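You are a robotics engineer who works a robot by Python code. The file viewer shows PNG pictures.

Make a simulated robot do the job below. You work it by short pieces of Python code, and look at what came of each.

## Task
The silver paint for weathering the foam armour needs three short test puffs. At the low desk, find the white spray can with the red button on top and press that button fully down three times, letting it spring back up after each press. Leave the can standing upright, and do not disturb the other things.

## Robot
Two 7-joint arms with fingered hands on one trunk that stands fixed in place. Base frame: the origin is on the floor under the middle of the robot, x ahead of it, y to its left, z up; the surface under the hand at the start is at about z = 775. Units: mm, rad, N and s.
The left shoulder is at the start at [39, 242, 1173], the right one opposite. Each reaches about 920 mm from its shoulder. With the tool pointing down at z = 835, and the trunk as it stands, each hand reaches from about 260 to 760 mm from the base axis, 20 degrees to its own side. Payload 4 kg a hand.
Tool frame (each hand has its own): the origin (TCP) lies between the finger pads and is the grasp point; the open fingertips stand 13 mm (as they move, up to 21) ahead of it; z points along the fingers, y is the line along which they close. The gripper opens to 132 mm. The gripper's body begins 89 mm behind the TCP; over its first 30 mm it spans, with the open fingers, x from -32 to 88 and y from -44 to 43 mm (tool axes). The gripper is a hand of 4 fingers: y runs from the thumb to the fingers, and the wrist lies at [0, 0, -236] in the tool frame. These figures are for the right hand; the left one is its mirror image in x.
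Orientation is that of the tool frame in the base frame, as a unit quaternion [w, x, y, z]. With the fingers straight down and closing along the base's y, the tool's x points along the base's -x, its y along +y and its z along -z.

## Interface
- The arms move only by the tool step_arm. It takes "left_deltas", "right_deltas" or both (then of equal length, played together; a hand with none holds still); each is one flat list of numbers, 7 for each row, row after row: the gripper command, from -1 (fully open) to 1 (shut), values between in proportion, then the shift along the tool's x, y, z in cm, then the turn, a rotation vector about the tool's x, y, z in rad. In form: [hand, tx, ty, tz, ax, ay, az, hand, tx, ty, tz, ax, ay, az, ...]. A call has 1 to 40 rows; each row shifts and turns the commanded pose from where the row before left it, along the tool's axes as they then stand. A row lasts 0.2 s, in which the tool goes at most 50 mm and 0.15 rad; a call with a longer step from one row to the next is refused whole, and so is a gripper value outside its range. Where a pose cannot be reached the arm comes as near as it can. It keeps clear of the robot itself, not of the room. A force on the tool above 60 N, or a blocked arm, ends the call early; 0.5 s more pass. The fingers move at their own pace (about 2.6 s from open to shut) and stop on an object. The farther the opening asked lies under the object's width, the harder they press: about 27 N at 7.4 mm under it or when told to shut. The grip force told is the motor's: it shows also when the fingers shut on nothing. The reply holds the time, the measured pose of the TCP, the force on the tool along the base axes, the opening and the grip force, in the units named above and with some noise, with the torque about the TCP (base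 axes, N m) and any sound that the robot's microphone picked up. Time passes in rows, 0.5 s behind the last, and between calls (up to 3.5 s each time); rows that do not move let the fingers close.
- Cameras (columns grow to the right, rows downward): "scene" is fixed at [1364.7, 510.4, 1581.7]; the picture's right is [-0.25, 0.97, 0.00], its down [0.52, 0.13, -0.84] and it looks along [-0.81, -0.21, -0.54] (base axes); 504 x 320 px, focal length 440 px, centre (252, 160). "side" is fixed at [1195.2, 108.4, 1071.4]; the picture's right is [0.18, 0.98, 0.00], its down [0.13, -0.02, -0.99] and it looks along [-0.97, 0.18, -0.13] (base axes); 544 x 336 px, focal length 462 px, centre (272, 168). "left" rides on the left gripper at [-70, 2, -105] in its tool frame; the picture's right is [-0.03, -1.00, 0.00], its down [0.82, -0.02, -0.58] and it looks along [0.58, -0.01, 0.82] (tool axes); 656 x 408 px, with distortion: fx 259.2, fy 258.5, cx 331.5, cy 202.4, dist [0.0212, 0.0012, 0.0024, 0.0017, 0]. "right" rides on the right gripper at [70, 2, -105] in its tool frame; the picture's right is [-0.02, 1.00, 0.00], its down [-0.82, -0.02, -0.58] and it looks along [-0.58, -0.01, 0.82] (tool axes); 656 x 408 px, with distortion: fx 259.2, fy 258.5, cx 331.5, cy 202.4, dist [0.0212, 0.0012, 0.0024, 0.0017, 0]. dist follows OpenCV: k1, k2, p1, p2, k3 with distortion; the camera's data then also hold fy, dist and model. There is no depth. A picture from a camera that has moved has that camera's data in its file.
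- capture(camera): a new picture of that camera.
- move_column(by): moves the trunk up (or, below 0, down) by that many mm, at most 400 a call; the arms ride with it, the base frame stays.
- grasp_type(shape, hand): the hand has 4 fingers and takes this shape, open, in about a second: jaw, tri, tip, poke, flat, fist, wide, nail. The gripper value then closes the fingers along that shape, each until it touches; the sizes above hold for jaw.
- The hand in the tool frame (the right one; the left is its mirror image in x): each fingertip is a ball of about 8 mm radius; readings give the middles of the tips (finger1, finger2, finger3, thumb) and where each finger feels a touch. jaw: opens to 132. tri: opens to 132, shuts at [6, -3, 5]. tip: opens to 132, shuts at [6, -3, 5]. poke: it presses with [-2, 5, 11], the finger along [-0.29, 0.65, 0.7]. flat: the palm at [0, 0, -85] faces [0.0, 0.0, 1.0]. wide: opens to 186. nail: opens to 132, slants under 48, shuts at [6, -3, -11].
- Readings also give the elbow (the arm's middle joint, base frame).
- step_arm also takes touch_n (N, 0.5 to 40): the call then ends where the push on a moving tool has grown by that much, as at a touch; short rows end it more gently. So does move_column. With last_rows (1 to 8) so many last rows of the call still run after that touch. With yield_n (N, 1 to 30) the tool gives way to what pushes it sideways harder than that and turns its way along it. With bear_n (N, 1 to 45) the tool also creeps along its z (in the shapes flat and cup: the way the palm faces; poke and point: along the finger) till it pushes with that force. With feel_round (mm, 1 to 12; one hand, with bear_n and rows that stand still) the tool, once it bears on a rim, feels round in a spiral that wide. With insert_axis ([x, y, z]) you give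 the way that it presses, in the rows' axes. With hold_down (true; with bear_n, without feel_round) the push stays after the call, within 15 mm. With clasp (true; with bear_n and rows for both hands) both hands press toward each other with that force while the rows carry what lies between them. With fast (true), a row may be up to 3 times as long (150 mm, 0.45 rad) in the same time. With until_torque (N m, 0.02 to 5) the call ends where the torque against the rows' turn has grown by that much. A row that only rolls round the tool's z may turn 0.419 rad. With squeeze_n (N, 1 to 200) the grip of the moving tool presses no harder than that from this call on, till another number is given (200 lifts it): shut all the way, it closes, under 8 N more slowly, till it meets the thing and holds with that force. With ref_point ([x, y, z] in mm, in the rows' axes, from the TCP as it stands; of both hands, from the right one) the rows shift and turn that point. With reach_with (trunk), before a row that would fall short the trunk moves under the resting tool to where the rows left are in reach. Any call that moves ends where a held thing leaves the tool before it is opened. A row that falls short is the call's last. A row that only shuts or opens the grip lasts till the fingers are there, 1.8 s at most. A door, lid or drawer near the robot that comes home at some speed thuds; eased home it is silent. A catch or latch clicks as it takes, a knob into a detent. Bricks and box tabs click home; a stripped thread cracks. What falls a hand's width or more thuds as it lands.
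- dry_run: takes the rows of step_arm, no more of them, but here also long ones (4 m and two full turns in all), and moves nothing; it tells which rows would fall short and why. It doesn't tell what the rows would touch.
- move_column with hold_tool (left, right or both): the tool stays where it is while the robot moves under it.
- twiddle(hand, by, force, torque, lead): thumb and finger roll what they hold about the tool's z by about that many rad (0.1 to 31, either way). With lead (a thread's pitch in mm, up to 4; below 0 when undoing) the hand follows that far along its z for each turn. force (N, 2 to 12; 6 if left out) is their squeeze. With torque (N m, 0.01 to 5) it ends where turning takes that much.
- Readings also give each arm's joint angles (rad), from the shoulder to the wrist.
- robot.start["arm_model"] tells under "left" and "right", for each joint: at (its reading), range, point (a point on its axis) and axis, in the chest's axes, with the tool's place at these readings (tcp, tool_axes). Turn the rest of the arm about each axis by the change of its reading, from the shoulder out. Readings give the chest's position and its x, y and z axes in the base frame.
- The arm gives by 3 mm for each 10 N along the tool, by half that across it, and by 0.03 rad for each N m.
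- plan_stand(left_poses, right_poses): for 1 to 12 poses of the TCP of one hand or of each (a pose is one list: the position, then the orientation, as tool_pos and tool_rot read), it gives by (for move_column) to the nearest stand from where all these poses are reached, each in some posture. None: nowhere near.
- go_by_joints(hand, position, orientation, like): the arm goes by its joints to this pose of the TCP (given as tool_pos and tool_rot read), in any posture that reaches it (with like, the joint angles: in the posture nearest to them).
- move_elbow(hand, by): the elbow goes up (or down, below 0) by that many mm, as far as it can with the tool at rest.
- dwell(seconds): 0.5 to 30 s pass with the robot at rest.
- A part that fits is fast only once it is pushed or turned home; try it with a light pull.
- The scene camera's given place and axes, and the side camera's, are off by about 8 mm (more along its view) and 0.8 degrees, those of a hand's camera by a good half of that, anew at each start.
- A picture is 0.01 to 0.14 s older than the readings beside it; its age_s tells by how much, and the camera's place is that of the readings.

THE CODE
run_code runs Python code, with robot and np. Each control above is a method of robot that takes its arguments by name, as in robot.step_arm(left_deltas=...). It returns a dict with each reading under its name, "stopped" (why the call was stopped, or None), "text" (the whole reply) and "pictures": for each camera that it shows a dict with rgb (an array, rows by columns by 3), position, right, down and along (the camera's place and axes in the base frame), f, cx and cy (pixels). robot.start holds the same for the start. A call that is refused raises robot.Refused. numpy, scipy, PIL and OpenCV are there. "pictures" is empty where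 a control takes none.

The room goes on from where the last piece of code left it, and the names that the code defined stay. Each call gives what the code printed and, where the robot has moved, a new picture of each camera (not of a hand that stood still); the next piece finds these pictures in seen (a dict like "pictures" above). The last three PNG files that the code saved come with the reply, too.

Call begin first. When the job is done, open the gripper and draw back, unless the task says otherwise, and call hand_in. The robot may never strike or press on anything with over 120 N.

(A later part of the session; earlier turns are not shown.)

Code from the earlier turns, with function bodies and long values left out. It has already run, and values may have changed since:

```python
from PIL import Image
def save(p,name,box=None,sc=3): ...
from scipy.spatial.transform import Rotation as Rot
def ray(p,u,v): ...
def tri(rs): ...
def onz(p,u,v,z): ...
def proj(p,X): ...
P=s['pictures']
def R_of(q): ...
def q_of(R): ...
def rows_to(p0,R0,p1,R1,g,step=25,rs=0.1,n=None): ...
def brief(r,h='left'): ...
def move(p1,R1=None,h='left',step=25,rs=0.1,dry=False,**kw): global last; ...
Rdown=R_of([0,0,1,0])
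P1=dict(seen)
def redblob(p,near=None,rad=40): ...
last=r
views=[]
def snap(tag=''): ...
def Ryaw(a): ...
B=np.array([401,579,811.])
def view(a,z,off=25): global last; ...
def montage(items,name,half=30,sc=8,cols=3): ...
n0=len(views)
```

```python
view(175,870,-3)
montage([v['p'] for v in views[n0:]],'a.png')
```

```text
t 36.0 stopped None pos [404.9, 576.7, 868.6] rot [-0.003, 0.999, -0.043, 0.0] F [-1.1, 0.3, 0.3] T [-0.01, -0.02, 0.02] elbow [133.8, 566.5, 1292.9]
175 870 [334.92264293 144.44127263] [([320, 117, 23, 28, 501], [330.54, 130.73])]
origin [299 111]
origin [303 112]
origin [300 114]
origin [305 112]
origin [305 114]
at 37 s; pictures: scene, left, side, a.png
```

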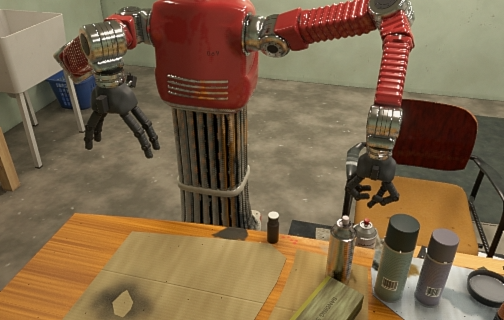

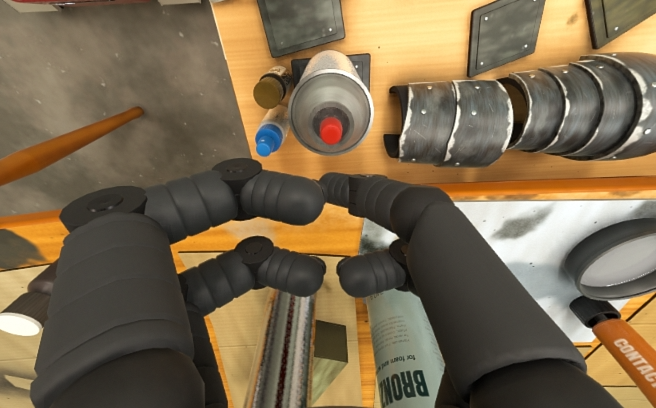

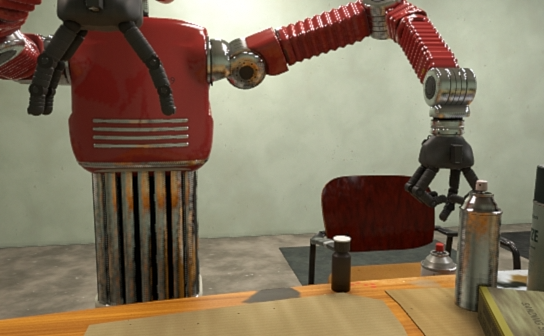

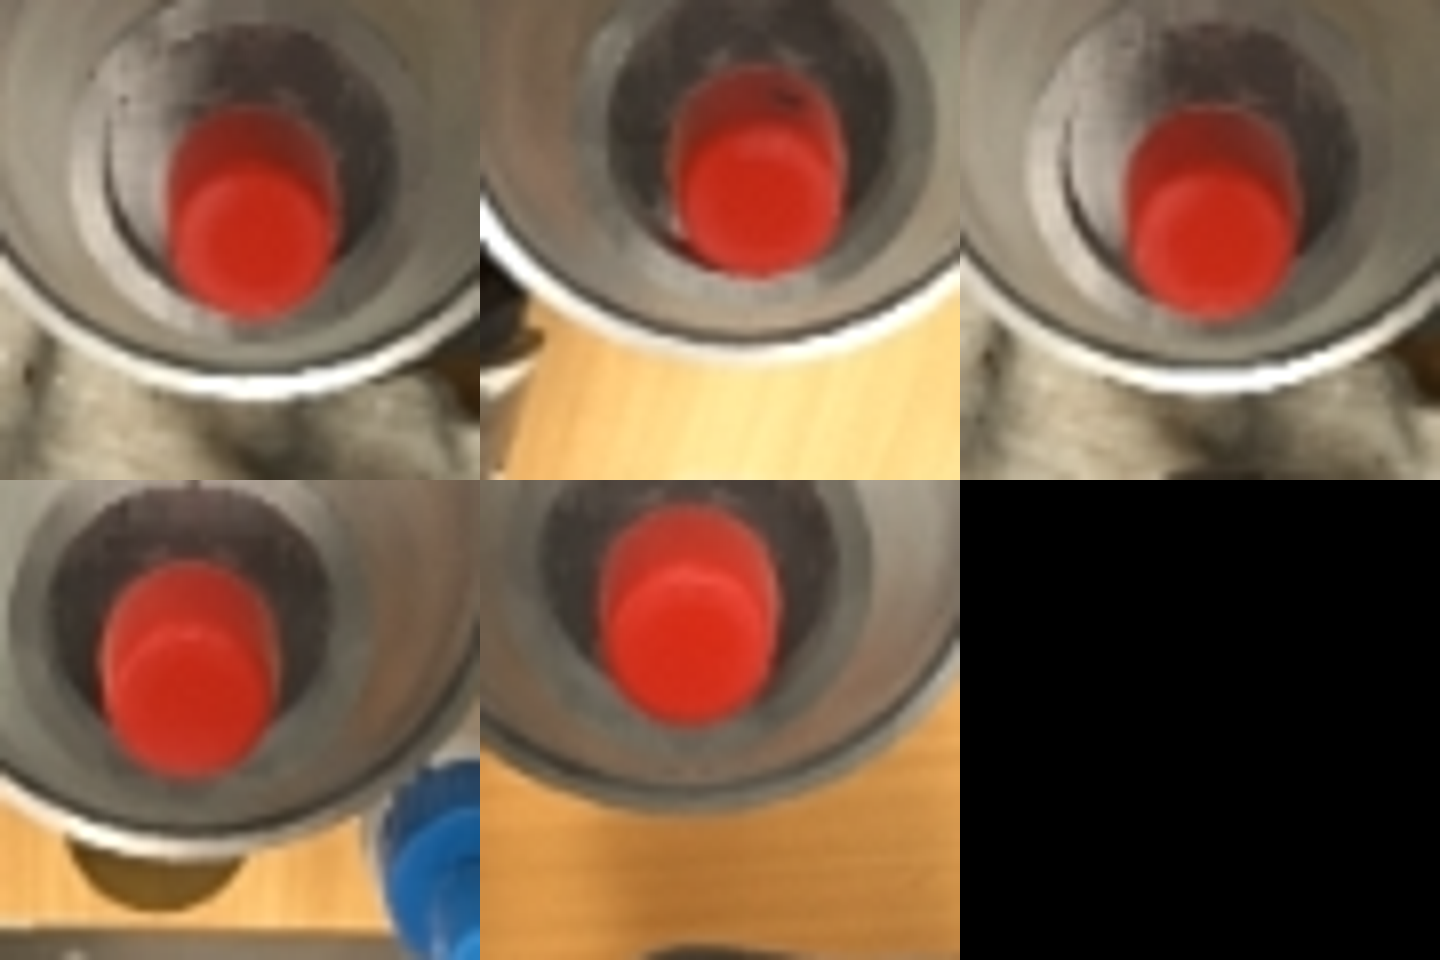

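```python
from scipy.optimize import least_squares
obs=[]
org=[(299,111),(303,112),(300,114),(305,112),(305,114)]
cen=[(252,243),(760-480,200),(1211-960,243),(190,702-480),(689-480,647-480)]
for v,o,c in zip(views[n0:],org,cen): obs.append((v['p'],np.array(o)+np.array(c)/8-0.5))
obs+= [(views[0]['p'],np.array([332.9,143.4])),(views[1]['p'],np.array([333.9,166.8])),(views[3]['p'],np.array([326.7,168.5])),(P1['left'],np.array([333.8,117.6])),(P['left'],np.array([166.2,47.3]))]
def adj(p,x):
    Rc=np.array([p['right'],p['down'],p['along']]).T
    q=dict(p); q['position']=p['position']+Rc@x[:3]
    R2=Rc@Rot.from_rotvec(x[3:]).as_matrix(); q['right'],q['down'],q['along']=R2.T
    return q
def res(x):
    e=[ (proj(adj(p,x[3:]),x[:3])-uv)/0.8 for p,uv in obs]
    return np.concatenate(e+[x[3:6]/3,x[6:9]/0.006])
sol=least_squares(res,np.r_[B,np.zeros(6)],x_scale=[1]*6+[.005]*3)
print(sol.x.round(4)); print(sol.fun[:2*len(obs)].reshape(-1,2).round(2))
print(np.sqrt(np.diag(np.linalg.inv(sol.jac.T@sol.jac))).round(3))
print(tri([ray(p,*uv) for p,uv in obs]))
```

```text
[ 3.973575e+02  5.775338e+02  8.088534e+02  7.855000e-01  2.410000e+00
  1.705800e+00  2.900000e-03  9.000000e-04 -2.000000e-03]
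[[ 0.11  0.54]
 [ 0.33 -0.14]
 [-0.22  0.28]
 [-0.27 -0.13]
 [ 0.51  0.2 ]
 [ 0.71 -0.39]
 [-0.83 -0.29]
 [-0.15  0.33]
 [-0.5  -1.12]
 [ 0.16  0.37]]
[0.221 0.223 3.409 0.729 1.939 2.538 0.004 0.004 0.004]
(array([397.57234219, 578.16601528, 804.57537586]), [0.8, 1.3, 0.5, 1.0, 2.0, 0.7, 0.3, 1.0, 0.9, 3.0])
at 37 s; pictures: none, as the robot has not moved
```

```python
B=np.array([397.4,577.6,808.])
def tip(r,h='left'):
    return np.array(r[h+'_tool_pos'])+R_of(r[h+'_tool_rot']).apply(np.array(r[h+'_fingertips'][3]))
move([B[0],B[1],870],Ryaw(88),rs=0.14); move([B[0],B[1],870],Rdown,rs=0.14)
last=robot.dwell(seconds=0.5)
move([B[0],B[1],838],Rdown,step=8)
def meas(n=3):
    global last
    ps=[];ts=[];Rs=[]
    for i in range(n):
        last=robot.dwell(seconds=0.5); ps.append(last['left_tool_pos']); ts.append(tip(last)); Rs.append(R_of(last['left_tool_rot']).as_quat())
    return np.mean(ps,0),np.mean(ts,0),Rot.from_quat(Rs).mean()
def shift(d,n=1,rv=(0,0,0),**kw):
    global last
    dt=Rdown.inv().apply(np.array(d,float))/10/n
    last=robot.step_arm(left_deltas=[float(x) for x in [-1,*dt,*(np.array(rv)/n)]]*n,**kw); return last
for i in range(2):
    p_,t_,R_=meas(); print(p_,t_,(R_.inv()*Rdown).as_rotvec())
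    shift([B[0]-t_[0],B[1]-t_[1],0],rv=(R_.inv()*Rdown).as_rotvec())
p_,t_,R_=meas(); print(p_,t_,(R_.inv()*Rdown).as_rotvec()); print(last['text'])
ps=robot.capture(camera='side')['pictures']['side']; save(ps,'a.png',(400,190,480,280),10)
pl=robot.capture(camera='left')['pictures']['left']; save(pl,'b.png',(270,110,400,230),7)
pc=robot.capture(camera='scene')['pictures']['scene']; save(pc,'c.png',(335,180,405,250),10)
```

```text
t 39.4 stopped None pos [396.2, 578.5, 868.8] rot [-0.002, -0.694, 0.72, -0.001] F [0.3, -0.7, -0.6] T [0.01, -0.02, -0.01] elbow [101.4, 581.4, 1252.3]
t 42.0 stopped None pos [398.3, 575.3, 871.7] rot [0.001, -0.001, 1.0, 0.0] F [-0.2, 0.9, -0.5] T [-0.03, -0.03, 0.0] elbow [90.8, 587.3, 1228.8]
t 43.8 stopped None pos [396.1, 580.4, 836.1] rot [-0.001, 0.001, 1.0, -0.001] F [-0.9, -0.1, -0.2] T [-0.03, -0.01, -0.03] elbow [105.0, 589.2, 1223.5]
[396.2        580.33333333 836.36666667] [396.0993888  580.02213456 830.66727787] [-0.002  0.    -0.002]
[397.16666667 577.9        836.86666667] [397.0889176  577.64578804 831.16409432] [ 0.00799994  0.00399997 -0.00199999]
[399.         578.2        837.46666667] [398.88798964 577.88881283 831.76748986] [-0.002 -0.002 -0.002]
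t: 49.3
left_tool_pos: [399.0, 578.2, 837.5]
left_tool_rot: [-0.001, 0.001, 1.0, -0.001]
left_force: [1.4, 0.2, -0.7]
left_mean force: [-0.2, -0.01, -0.34]
left_wrist_torque: [0.01, 0.0, 0.01]
left_gripper_width: 0.1
left_grip_force: 0.0
left_shape: poke
left_fingertips: [[-18.1, 11.4, -32.5], [18.4, 11.3, -32.9], [18.0, -11.5, -32.9], [0.1, -0.3, 5.7]]
left_joint angles: [-0.487, 1.787, 0.087, 1.674, -1.414, 1.08, -1.438]
left_elbow: [108.6, 586.6, 1226.4]
right_tool_pos: [601.8, 9.9, 1071.4]
right_tool_rot: [0.0, -0.001, 1.0, 0.001]
right_force: [0.2, -0.5, 0.0]
right_mean force: [-0.06, 0.01, -0.21]
right_wrist_torque: [-0.02, 0.02, -0.01]
right_gripper_width: 131.8
right_grip_force: 0.1
right_shape: jaw
right_fingertips: [[17.8, 74.3, 4.6], [-18.4, 74.4, 5.3], [-18.4, -74.0, 5.5], [16.8, -74.0, 4.4]]
right_joint angles: [1.616, -0.023, -1.011, 0.97, 1.208, -2.007, -0.668]
right_elbow: [393.3, -207.4, 1180.1]
trunk travel left (down, up): [-400.0, 355.0]
chest position: [19.9, -1.0, 1175.8]
chest axes: [[0.9972, 0.0, -0.0741], [0.0, 1.0, -0.0001], [0.0741, 0.0001, 0.9972]]
at 49 s; pictures: scene, left, side, a.png, b.png, c.png
```

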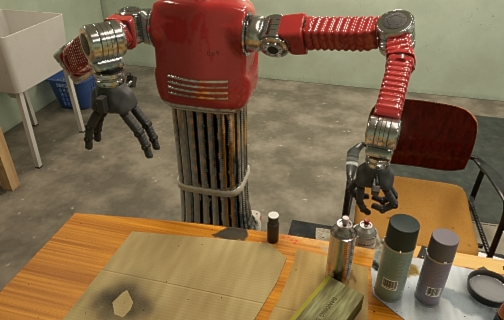

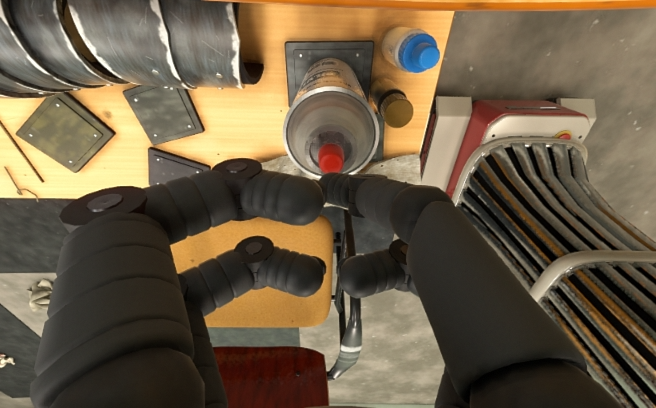

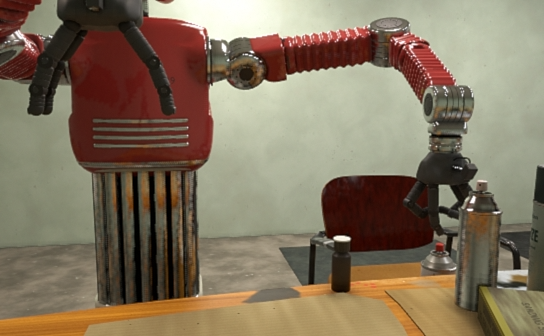

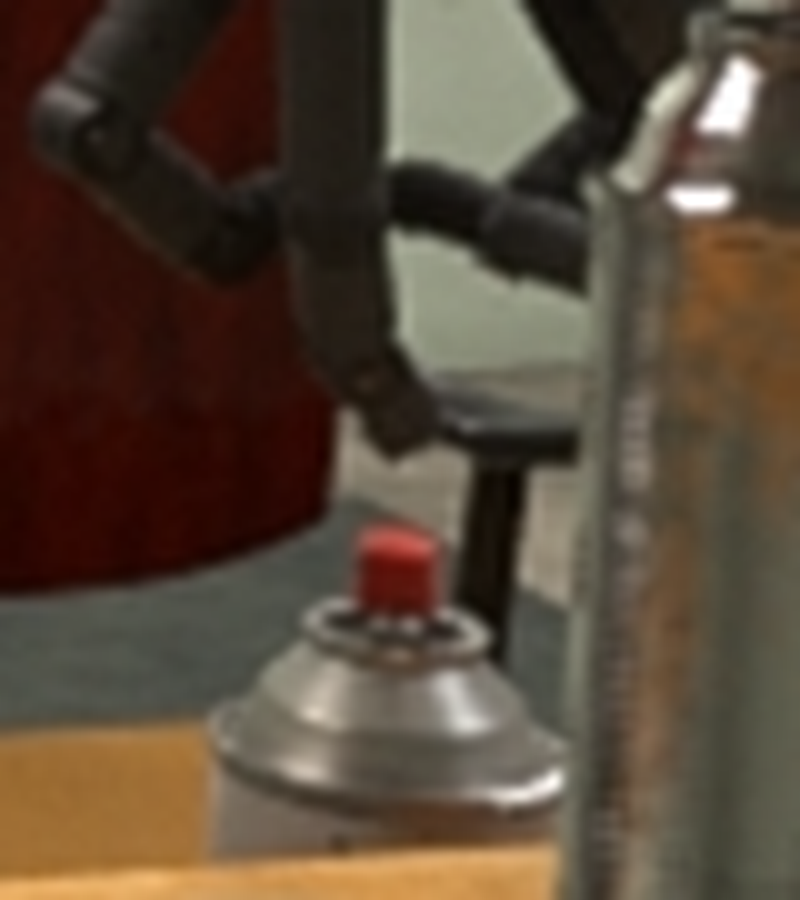

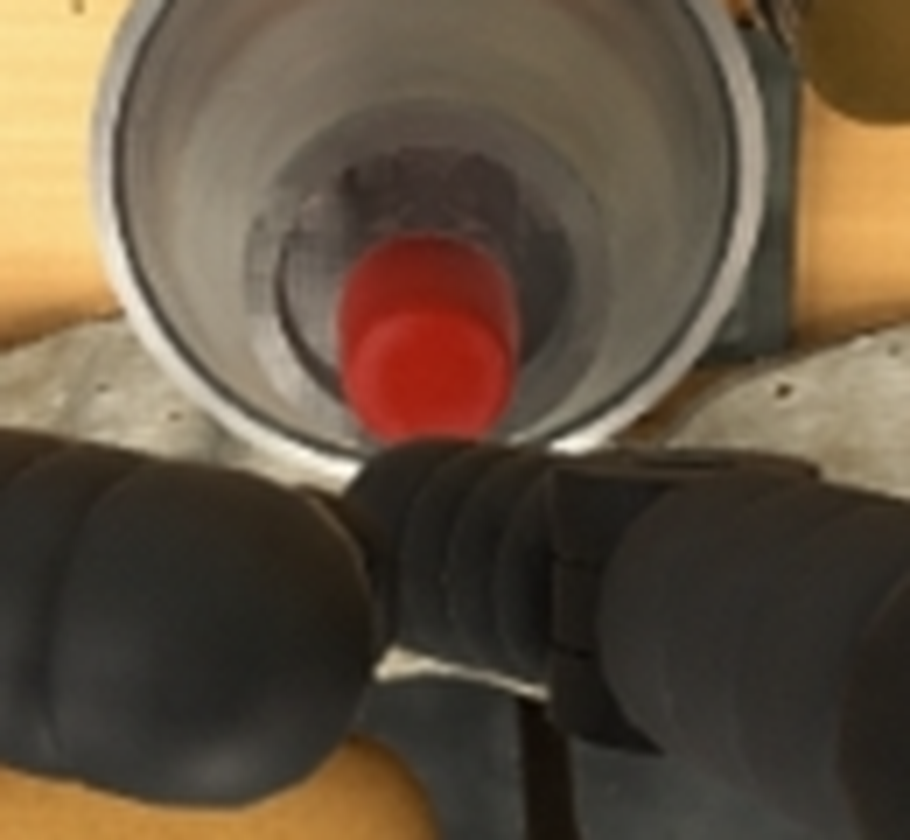

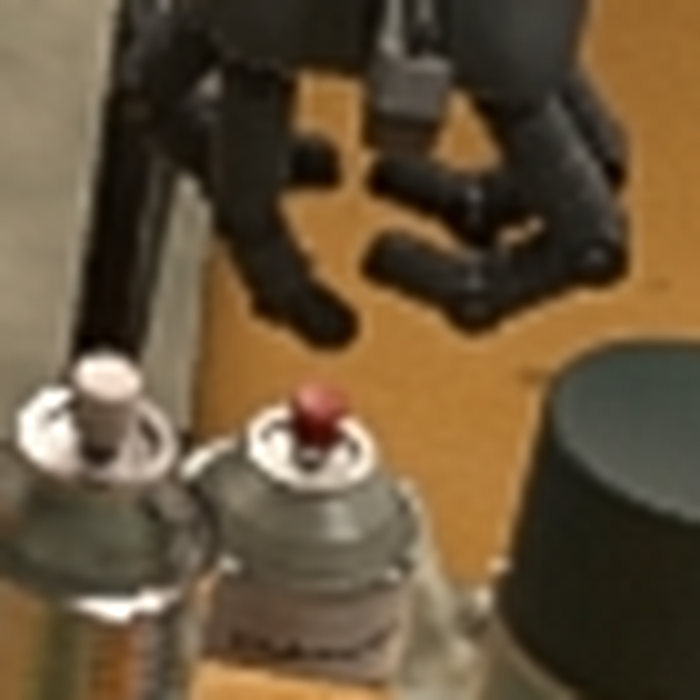

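```python
shift([-1.3,-0.3,-7],n=3)
p_,t_,R_=meas(2); print(p_,t_)
if np.linalg.norm(B[:2]-t_[:2])>0.6:
    shift([0.7*(B[0]-t_[0]),0.7*(B[1]-t_[1]),0]); p_,t_,R_=meas(2); print(p_,t_)
r=shift([0,0,-16],n=32,touch_n=2.0); print(r['text'])
last=robot.dwell(seconds=0.5); print(last['left_tool_pos'],last['left_mean force'],tip(last))
ps0=robot.capture(camera='side')['pictures']['side']; save(ps0,'a.png',(400,190,480,280),10)
pl=robot.capture(camera='left')['pictures']['left']; save(pl,'b.png',(270,110,400,230),7)
pc0=robot.capture(camera='scene')['pictures']['scene']; save(pc0,'c.png',(335,180,405,250),10)
```

```text
[397.25 576.4  829.15] [397.13798964 576.08881283 823.4508232 ]
[397.25 579.1  829.55] [397.13798964 578.78881283 823.8508232 ]
t: 57.2
left_tool_pos: [397.7, 578.1, 822.7]
left_tool_rot: [-0.001, 0.001, 1.0, -0.001]
left_force: [0.3, 0.1, 0.9]
left_wrist_torque: [0.01, 0.01, 0.02]
left_gripper_width: 0.1
left_grip_force: 0.1
left_shape: poke
left_fingertips: [[-18.1, 11.4, -32.5], [18.4, 11.3, -32.9], [18.0, -11.5, -32.9], [0.1, 1.2, 4.3]]
left_touch: [-, -, -, [-1.3, 0.6, 15.8]]
left_joint angles: [-0.557, 1.799, 0.11, 1.663, -1.408, 1.033, -1.44]
left_elbow: [113.5, 585.2, 1225.7]
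right_tool_pos: [601.6, 9.7, 1071.4]
right_tool_rot: [0.0, -0.001, 1.0, 0.001]
right_force: [0.9, 0.7, -0.4]
right_wrist_torque: [0.03, 0.01, -0.06]
right_gripper_width: 131.8
right_grip_force: 0.0
right_shape: jaw
right_fingertips: [[17.8, 74.3, 4.6], [-18.4, 74.4, 5.3], [-18.4, -74.0, 5.5], [16.8, -74.0, 4.4]]
right_joint angles: [1.616, -0.023, -1.011, 0.97, 1.208, -2.007, -0.668]
right_elbow: [393.3, -207.4, 1180.1]
left joints allow a turn about the tool's z of: [1.571, -5.411]
trunk travel left (down, up): [-402.0, 353.0]
chest position: [19.7, -1.2, 1175.8]
chest axes: [[0.9973, 0.0, -0.074], [0.0, 1.0, 0.0001], [0.074, -0.0001, 0.9973]]
stopped in row 20 (left hand): the force on the tool changed by as much as was asked; the commanded pose now lies on the row's line, as far along as the tool got
[397.1, 577.5, 823.8] [-0.38, -0.16, 1.84] [397.09019023 577.49020983 818.9000196 ]
at 58 s; pictures: scene, left, side, a.png, b.png, c.png
```

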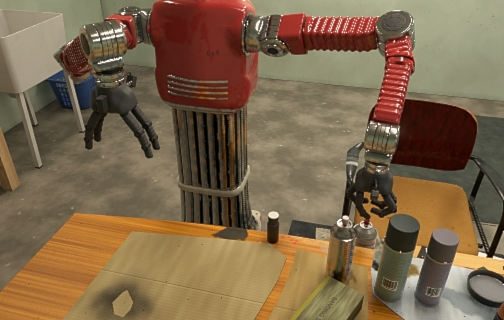

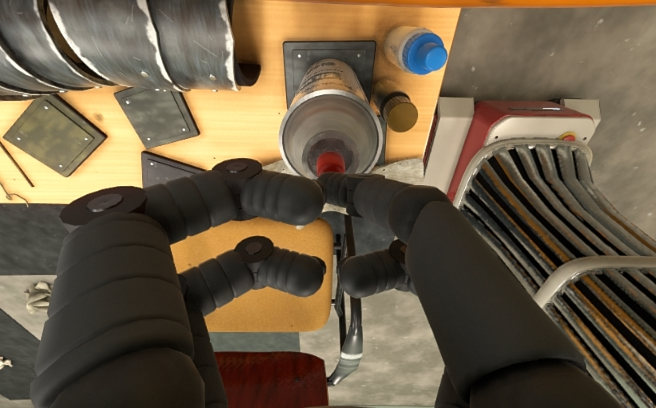

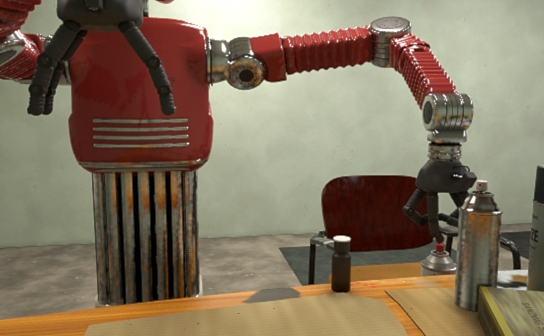

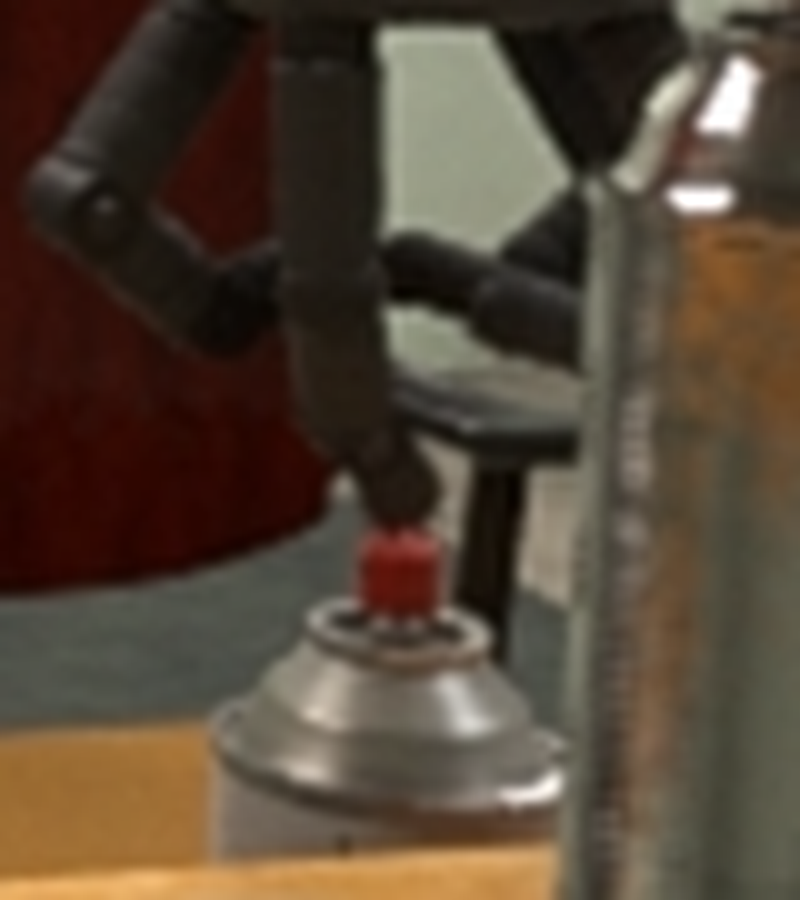

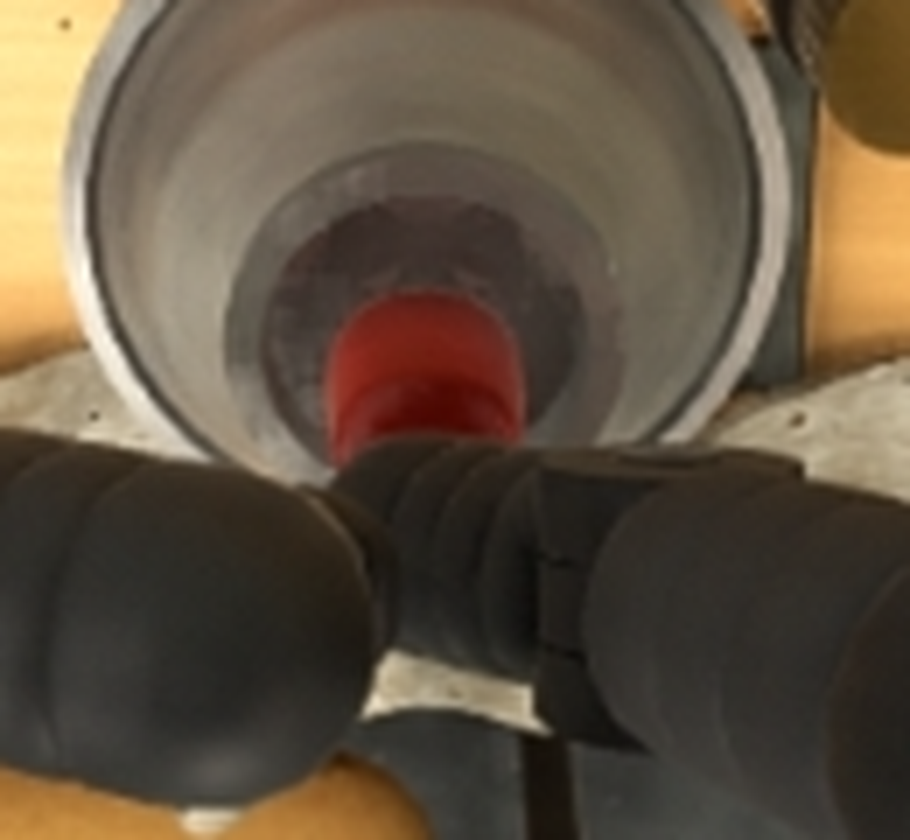

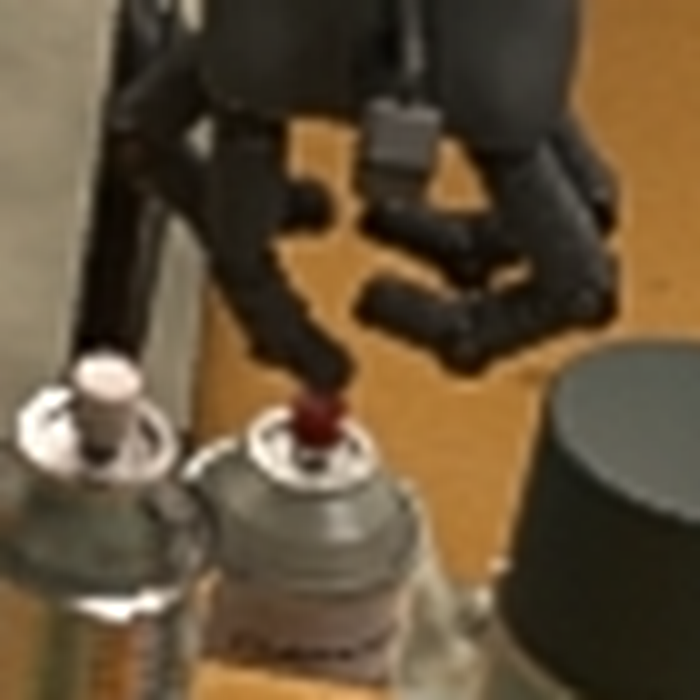

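```python
def log(r,tag=''):
    F=r.get('left_mean force',r['left_force'])
    print(tag,'t',r['t'],'tcp',r['left_tool_pos'],'F',F,'thumb',r['left_fingertips'][3],'tip',tip(r).round(1),'touch',r.get('left_touch'),{k:v for k,v in r.items() if 'sound' in k or 'hear' in k},r['stopped'])
last=robot.dwell(seconds=0.5); log(last)
for i in range(4):
    shift([0,0,-1]); last=robot.dwell(seconds=0.5); log(last)
    if last['left_mean force'][2]>4: break
ps=robot.capture(camera='side')['pictures']['side']; save(ps,'a.png',(400,190,480,280),10)
shift([0,0,10],n=3); last=robot.dwell(seconds=0.5); log(last)
```

```text
t 58.3 tcp [397.3, 577.7, 824.1] F [-0.21, 0.74, 1.41] thumb [0.0, 0.0, 4.9] tip [397.3 577.7 819.2] touch [None, None, None, [-1.2, 0.9, 14.8]] {} None
 t 59.1 tcp [397.6, 577.2, 824.2] F [-0.26, 0.04, 4.07] thumb [0.8, 0.5, 5.8] tip [396.8 577.7 818.4] touch [None, None, None, [-0.5, 0.8, 15.9]] {} None
 t 60.6 tcp [398.1, 578.5, 830.1] F [-0.04, -0.44, 0.13] thumb [-0.7, 0.0, 6.3] tip [398.8 578.5 823.8] touch None {} None
at 61 s; pictures: scene, left, side, a.png
```

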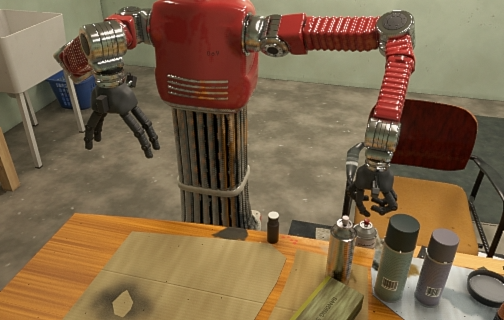

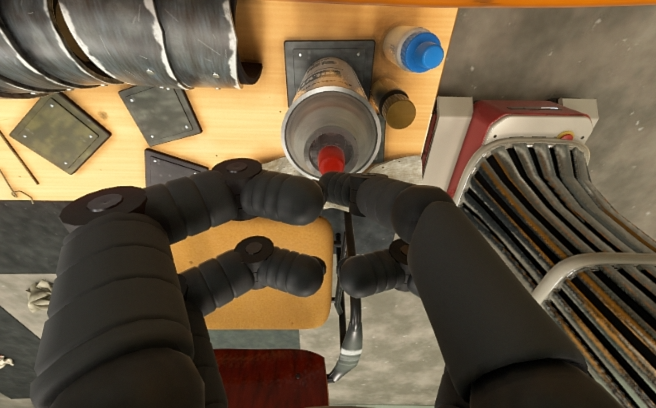

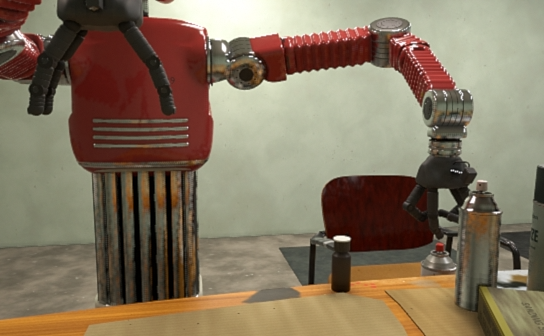

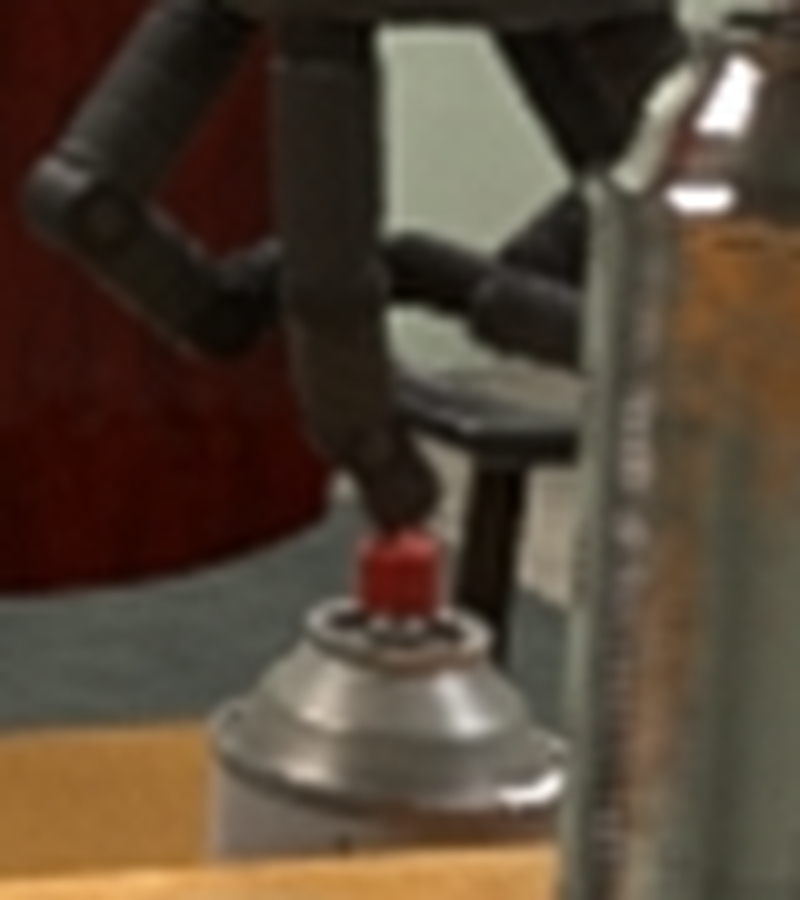

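```python
def crop(p,box,sc=10):
    im=Image.fromarray(p['rgb']).crop(box); return im.resize((im.width*sc,im.height*sc),Image.BICUBIC)
def strip(ims,name,cols=5):
    w,h=ims[0].size; rows=(len(ims)+cols-1)//cols
    M=Image.new('RGB',(w*min(cols,len(ims)),h*rows))
    for i,im in enumerate(ims): M.paste(im,((i%cols)*w,(i//cols)*h))
    M.save(name)
SB=(425,228,455,268)
def sidepic(r=None):
    if r is not None and 'side' in r.get('pictures',{}): return r['pictures']['side']
    return robot.capture(camera='side')['pictures']['side']
def extra(r):
    return [l for l in r['text'].split('\n') if any(w in l.lower() for w in ('sound','hear','hiss','click','microph','stopped'))]
pics1=[sidepic()]
r=shift([-0.4,-0.4,-9],n=3); log(r); pics1.append(sidepic(r))
hist=[(r['left_tool_pos'][2],r['left_force'][2])]
for i in range(8):
    r=shift([0,0,-2.5]); log(r); print('   ',extra(r)); pics1.append(sidepic(r))
    F=r['left_force']; hist.append((r['left_tool_pos'][2],F[2]))
    if F[2]>28 or np.hypot(F[0],F[1])>6 or r['stopped'] or r['left_tool_pos'][2]<812: break
tot=9+2.5*(len(hist)-1)
r=shift([0,0,tot+3],n=2); log(r); print(extra(r))
last=robot.dwell(seconds=0.7); log(last); pics1.append(sidepic())
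print(hist)
strip([crop(p,SB) for p in pics1],'a.png')
```

```text
t 61.6 tcp [398.1, 578.8, 824.0] F [0.0, 0.1, 0.5] thumb [-1.3, -1.3, 5.6] tip [399.4 577.5 818.4] touch [None, None, None, [-2.0, -0.6, 16.0]] {} None
 t 62.1 tcp [398.9, 577.7, 823.4] F [0.6, -1.0, 4.3] thumb [0.1, 1.3, 4.4] tip [398.8 579.  819. ] touch [None, None, None, [-0.3, 2.8, 15.2]] {} None
    []
 t 62.7 tcp [399.1, 578.2, 821.4] F [1.0, -0.9, 7.3] thumb [0.1, 2.1, 4.3] tip [399.  580.3 817.1] touch [None, None, None, [-0.7, 2.7, 14.4]] {} None
    []
 t 63.4 tcp [398.0, 577.3, 819.7] F [-0.8, -0.2, 9.7] thumb [0.5, 0.7, 4.8] tip [397.5 578.  814.9] touch [None, None, None, [-1.1, 3.3, 15.5]] {'heard': 'click'} None
    ['heard: click']
 t 64.1 tcp [399.7, 577.0, 819.3] F [-1.3, -0.9, 14.0] thumb [0.6, 2.0, 4.5] tip [399.1 579.  814.8] touch [None, None, None, [-1.2, 1.6, 13.8]] {} None
    []
 t 64.8 tcp [400.2, 577.2, 819.4] F [-2.9, -1.1, 19.6] thumb [-0.3, 1.3, 4.9] tip [400.5 578.5 814.5] touch [None, None, None, [-0.5, 2.2, 15.3]] {} None
    []
 t 65.5 tcp [401.3, 577.1, 819.3] F [-3.2, -1.5, 24.2] thumb [0.0, 2.2, 4.1] tip [401.3 579.3 815.2] touch [None, None, None, [-1.4, 3.7, 14.1]] {} None
    []
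 t 66.2 tcp [399.4, 577.1, 818.5] F [-1.5, -1.3, 28.9] thumb [0.0, 2.2, 4.1] tip [399.4 579.3 814.4] touch [None, None, None, [-1.0, 2.9, 14.0]] {} None
    []
 t 67.1 tcp [395.3, 579.1, 833.7] F [-1.3, 0.6, -0.3] thumb [-2.2, -9.4, 10.0] tip [397.4 569.7 823.7] touch None {} None
[]
 t 67.8 tcp [396.2, 578.0, 833.9] F [0.06, -0.08, 0.41] thumb [0.0, 0.0, 5.0] tip [396.2 578.  828.9] touch None {} None
[(824.0, 0.5), (823.4, 4.3), (821.4, 7.3), (819.7, 9.7), (819.3, 14.0), (819.4, 19.6), (819.3, 24.2), (818.5, 28.9)]
at 68 s; pictures: scene, left, side, a.png
```

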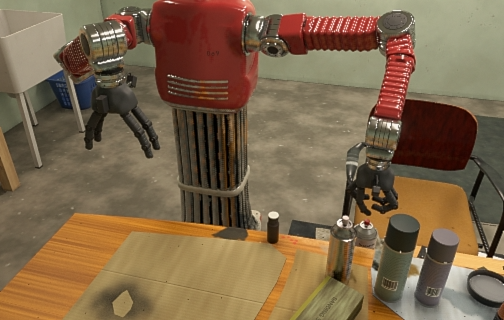

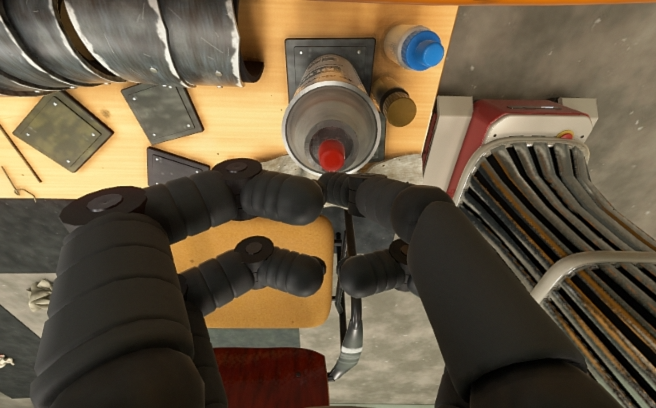

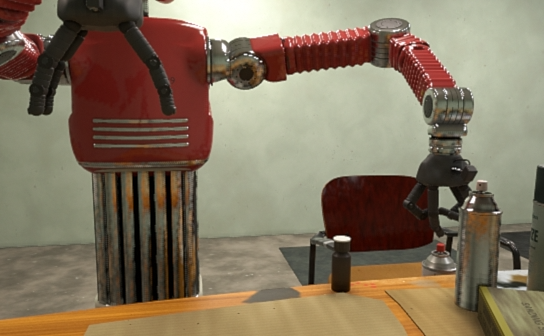

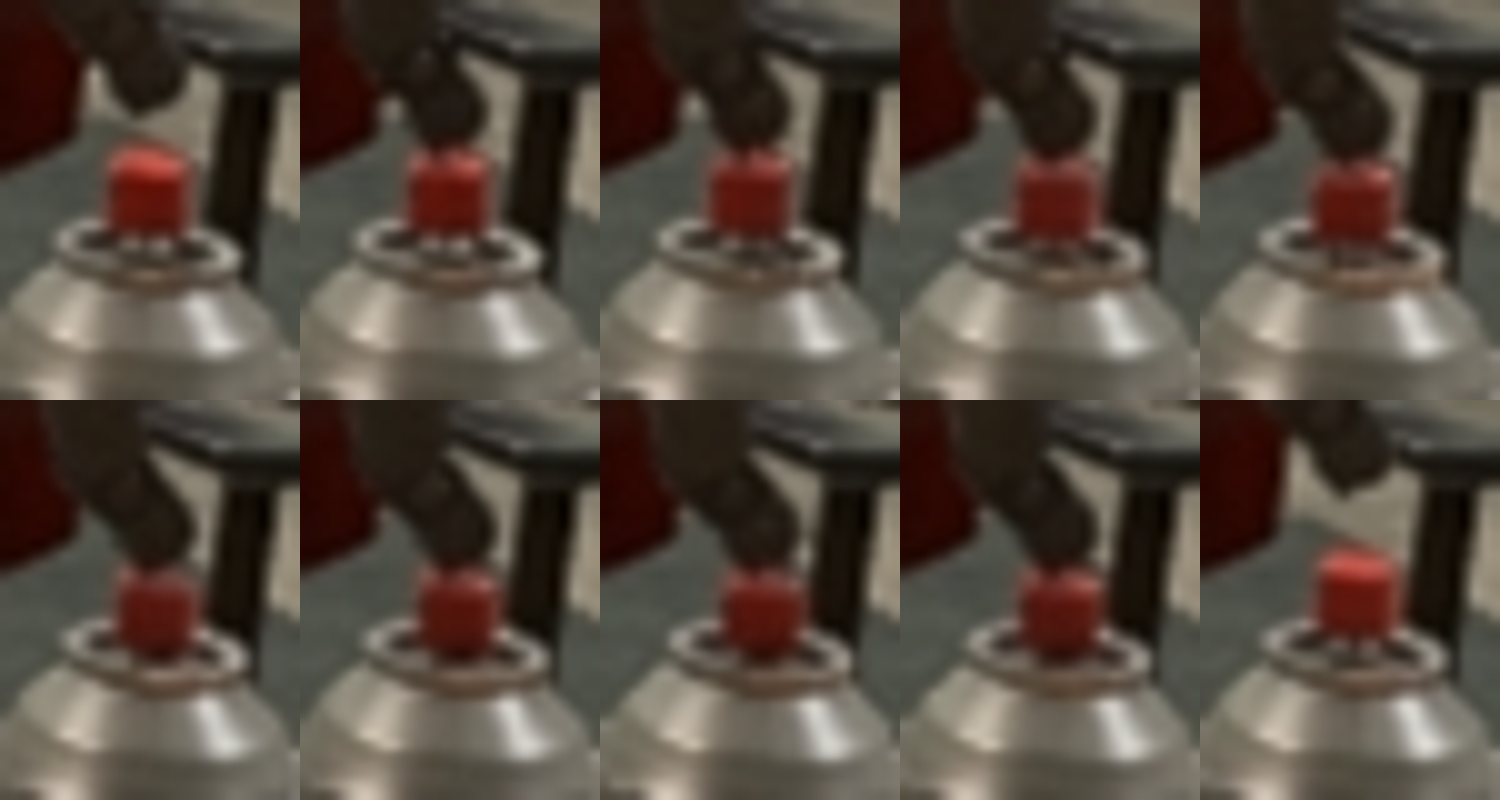

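```python
shift([0,0,12],n=3); last=robot.dwell(seconds=1.0); log(last)
pl=robot.capture(camera='left')['pictures']['left']
pa=adj(pl,sol.x[3:]); uv=proj(pa,sol.x[:3]); print('expected',uv)
save(pl,'b.png',(300,115,360,175),12)
pcs=[sidepic() for i in range(2)]
strip([crop(p,SB) for p in [pics1[0],pics1[-1]]+pcs],'a.png')
```

```text
t 69.6 tcp [397.7, 578.9, 844.5] F [-0.31, 0.12, 0.09] thumb [0.0, 0.0, 5.0] tip [397.7 578.9 839.5] touch None {} None
expected [332.40903873 153.64483998]
at 70 s; pictures: scene, left, side, b.png, a.png
```

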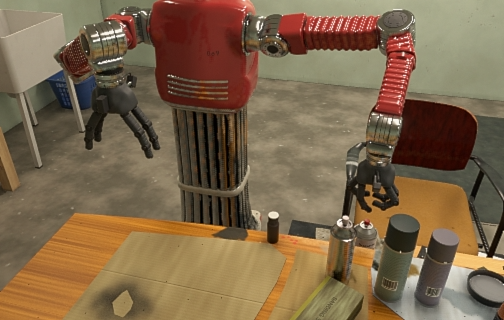

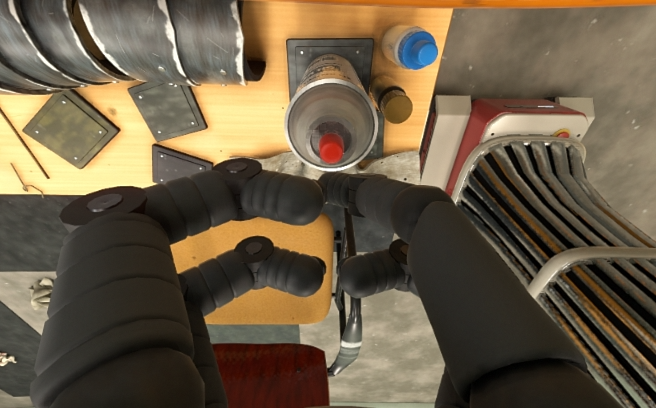

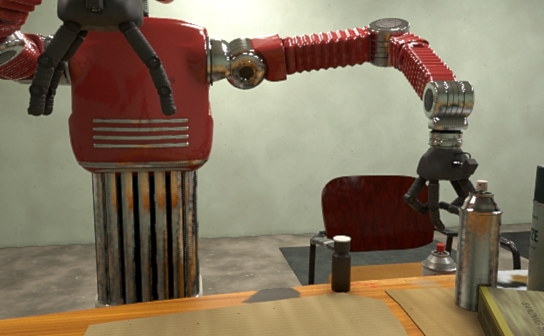

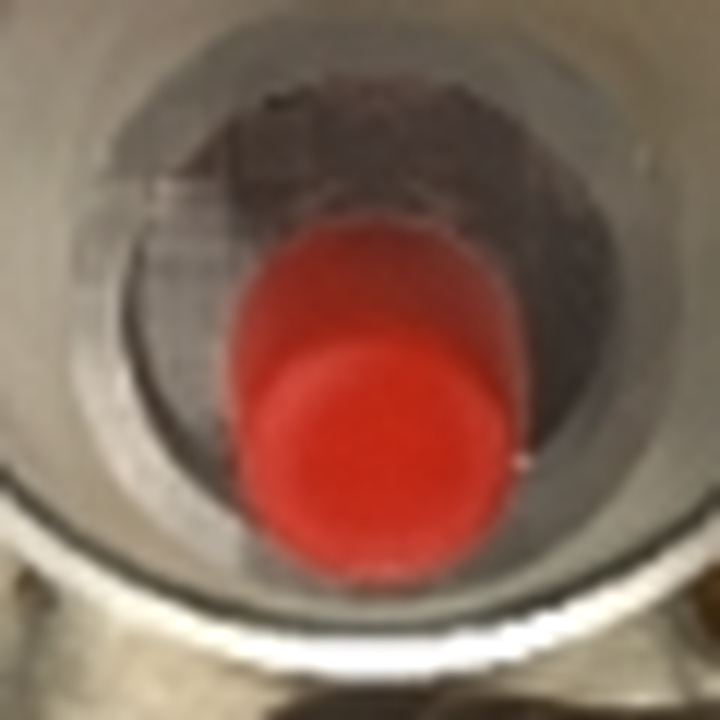

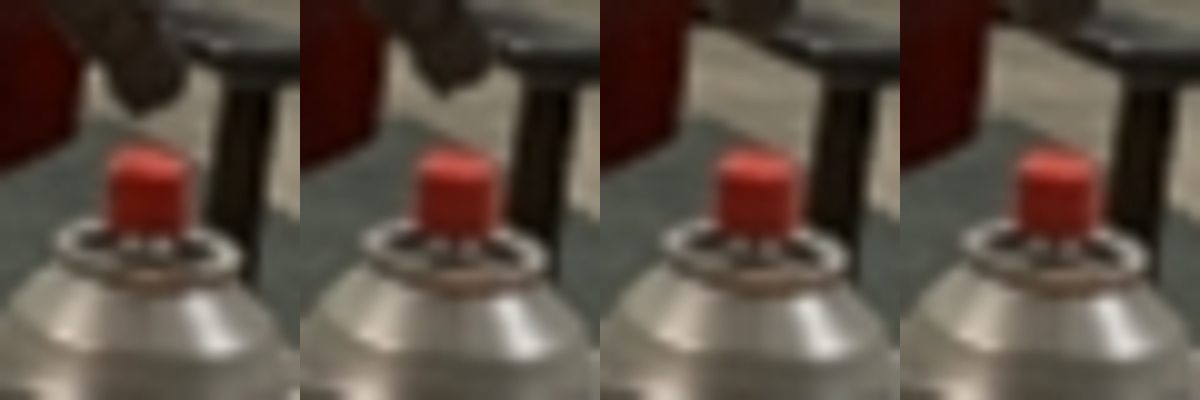

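```python
B=onz(pa,330.75,152.8,sol.x[2]); print(B)
def press(pre):
    global last
    shift([0,0,-pre],n=5)
    p_,t_,R_=meas(2); print('pre',p_)
    e=B[:2]-p_[:2]+np.array([-0.3,-0.3])
    if np.linalg.norm(e)>0.9:
        shift([0.6*e[0],0.6*e[1],0]); p_,t_,R_=meas(2); print('pre',p_)
    pics=[sidepic()]
    d=p_[2]-824+12.5
    r=shift([0,0,-d],n=4); log(r); print('   ',extra(r)); pics.append(sidepic(r))
    k=0
    while r['left_force'][2]<18 and k<3 and np.hypot(*r['left_force'][:2])<6 and r['left_tool_pos'][2]>815:
        r=shift([0,0,-2.5]); d+=2.5; k+=1; log(r); print('   ',extra(r)); pics.append(sidepic(r))
    r=shift([0,0,d+18],n=5); log(r); print('   ',extra(r))
    last=robot.dwell(seconds=1.0); log(last); print('   ',extra(last)); pics.append(sidepic())
    strip([crop(p,SB) for p in pics],'a.png')
    pl=robot.capture(camera='left')['pictures']['left']
    pa=adj(pl,sol.x[3:]); print('expected',proj(pa,B)); save(pl,'b.png',(300,115,360,175),12)
    return pa
pa=press(18)
```

```text
[397.87084175 578.54023547 808.85342538]
pre [398.3  579.45 827.8 ]
pre [397.05 577.1  826.75]
 t 74.9 tcp [398.2, 575.7, 818.3] F [-1.8, -1.6, 12.3] thumb [0.3, 3.6, 4.1] tip [397.9 579.3 814.2] touch [None, None, None, [-0.7, 4.1, 14.3]] {'heard': 'click'} None
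    ['heard: click']
 t 75.6 tcp [398.2, 575.8, 817.9] F [-2.1, -1.9, 18.5] thumb [0.9, 3.3, 4.1] tip [397.3 579.1 813.8] touch [None, None, None, [-1.1, 3.2, 13.6]] {} None
    []
 t 77.0 tcp [397.1, 576.7, 844.7] F [0.2, 0.4, 0.1] thumb [-0.7, 0.6, 5.8] tip [397.8 577.3 838.9] touch None {} None
    []
 t 78.0 tcp [397.4, 576.9, 844.8] F [-0.07, 0.27, -0.06] thumb [-0.7, 0.6, 5.8] tip [398.1 577.5 839. ] touch None {} None
    []
expected [325.82677305 153.83105085]
at 78 s; pictures: scene, side, a.png, b.png
```

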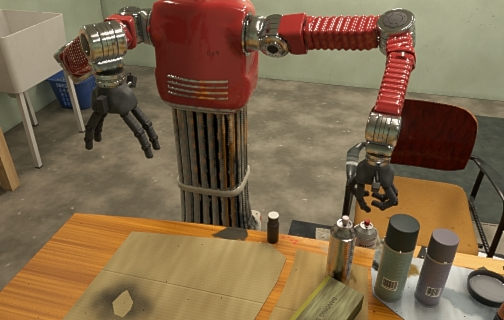

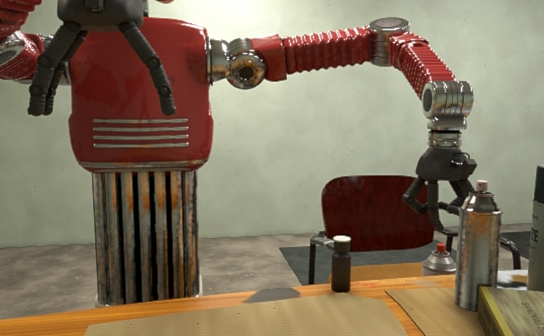

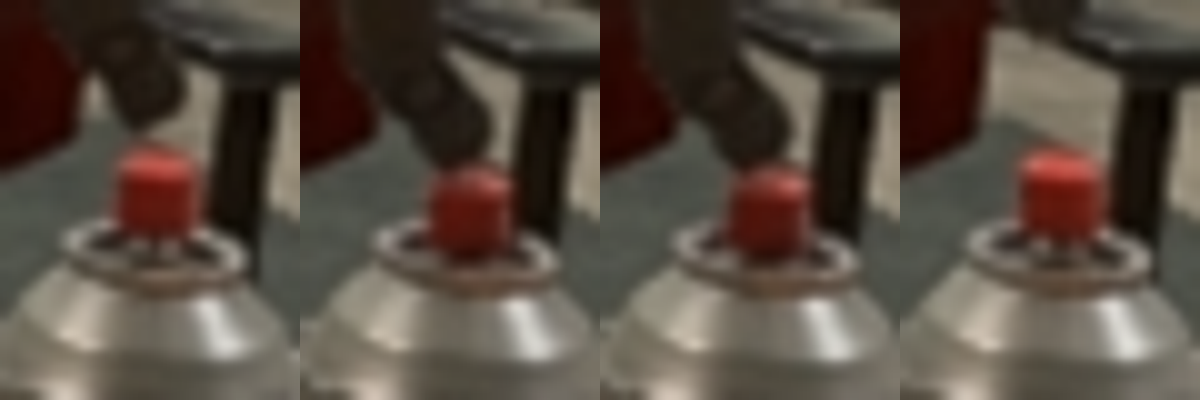

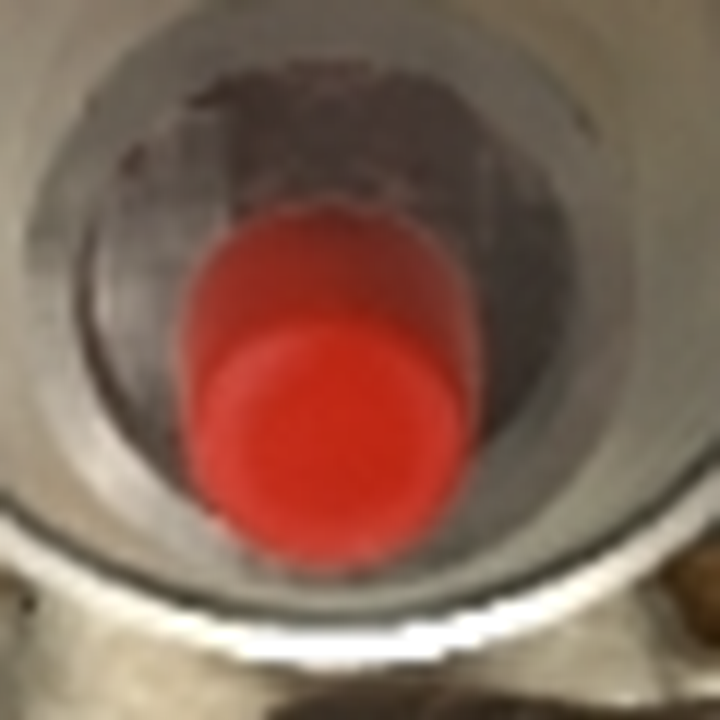

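```python
B=onz(pa,327.0,151.6,sol.x[2]); print(B)
B[1]+=0.8
shift([0,1.0,0])
pa=press(17)
```

```text
[399.30550232 577.87526742 808.85342538]
pre [395.9  579.25 829.3 ]
pre [398.25 578.1  830.1 ]
 t 83.5 tcp [399.5, 577.0, 816.6] F [-1.5, -2.3, 14.5] thumb [-0.5, 2.4, 3.5] tip [400.  579.4 813.1] touch [None, None, None, [-1.1, 4.0, 12.8]] {'heard': 'click'} None
    ['heard: click']
 t 84.2 tcp [400.0, 576.9, 818.0] F [-3.7, -2.3, 20.6] thumb [-0.1, 3.1, 3.9] tip [400.1 580.  814.1] touch [None, None, None, [-1.4, 4.0, 13.6]] {} None
    []
 t 85.7 tcp [396.4, 578.8, 847.6] F [-0.3, 0.6, 0.9] thumb [-0.9, -0.5, 4.5] tip [397.3 578.3 843.1] touch None {} None
    []
 t 86.7 tcp [396.2, 578.5, 847.1] F [-0.05, 0.03, 0.17] thumb [-0.9, -0.5, 4.5] tip [397.1 578.  842.6] touch None {} None
    []
expected [327.79776476 152.14265312]
at 87 s; pictures: scene, side, a.png, b.png
```

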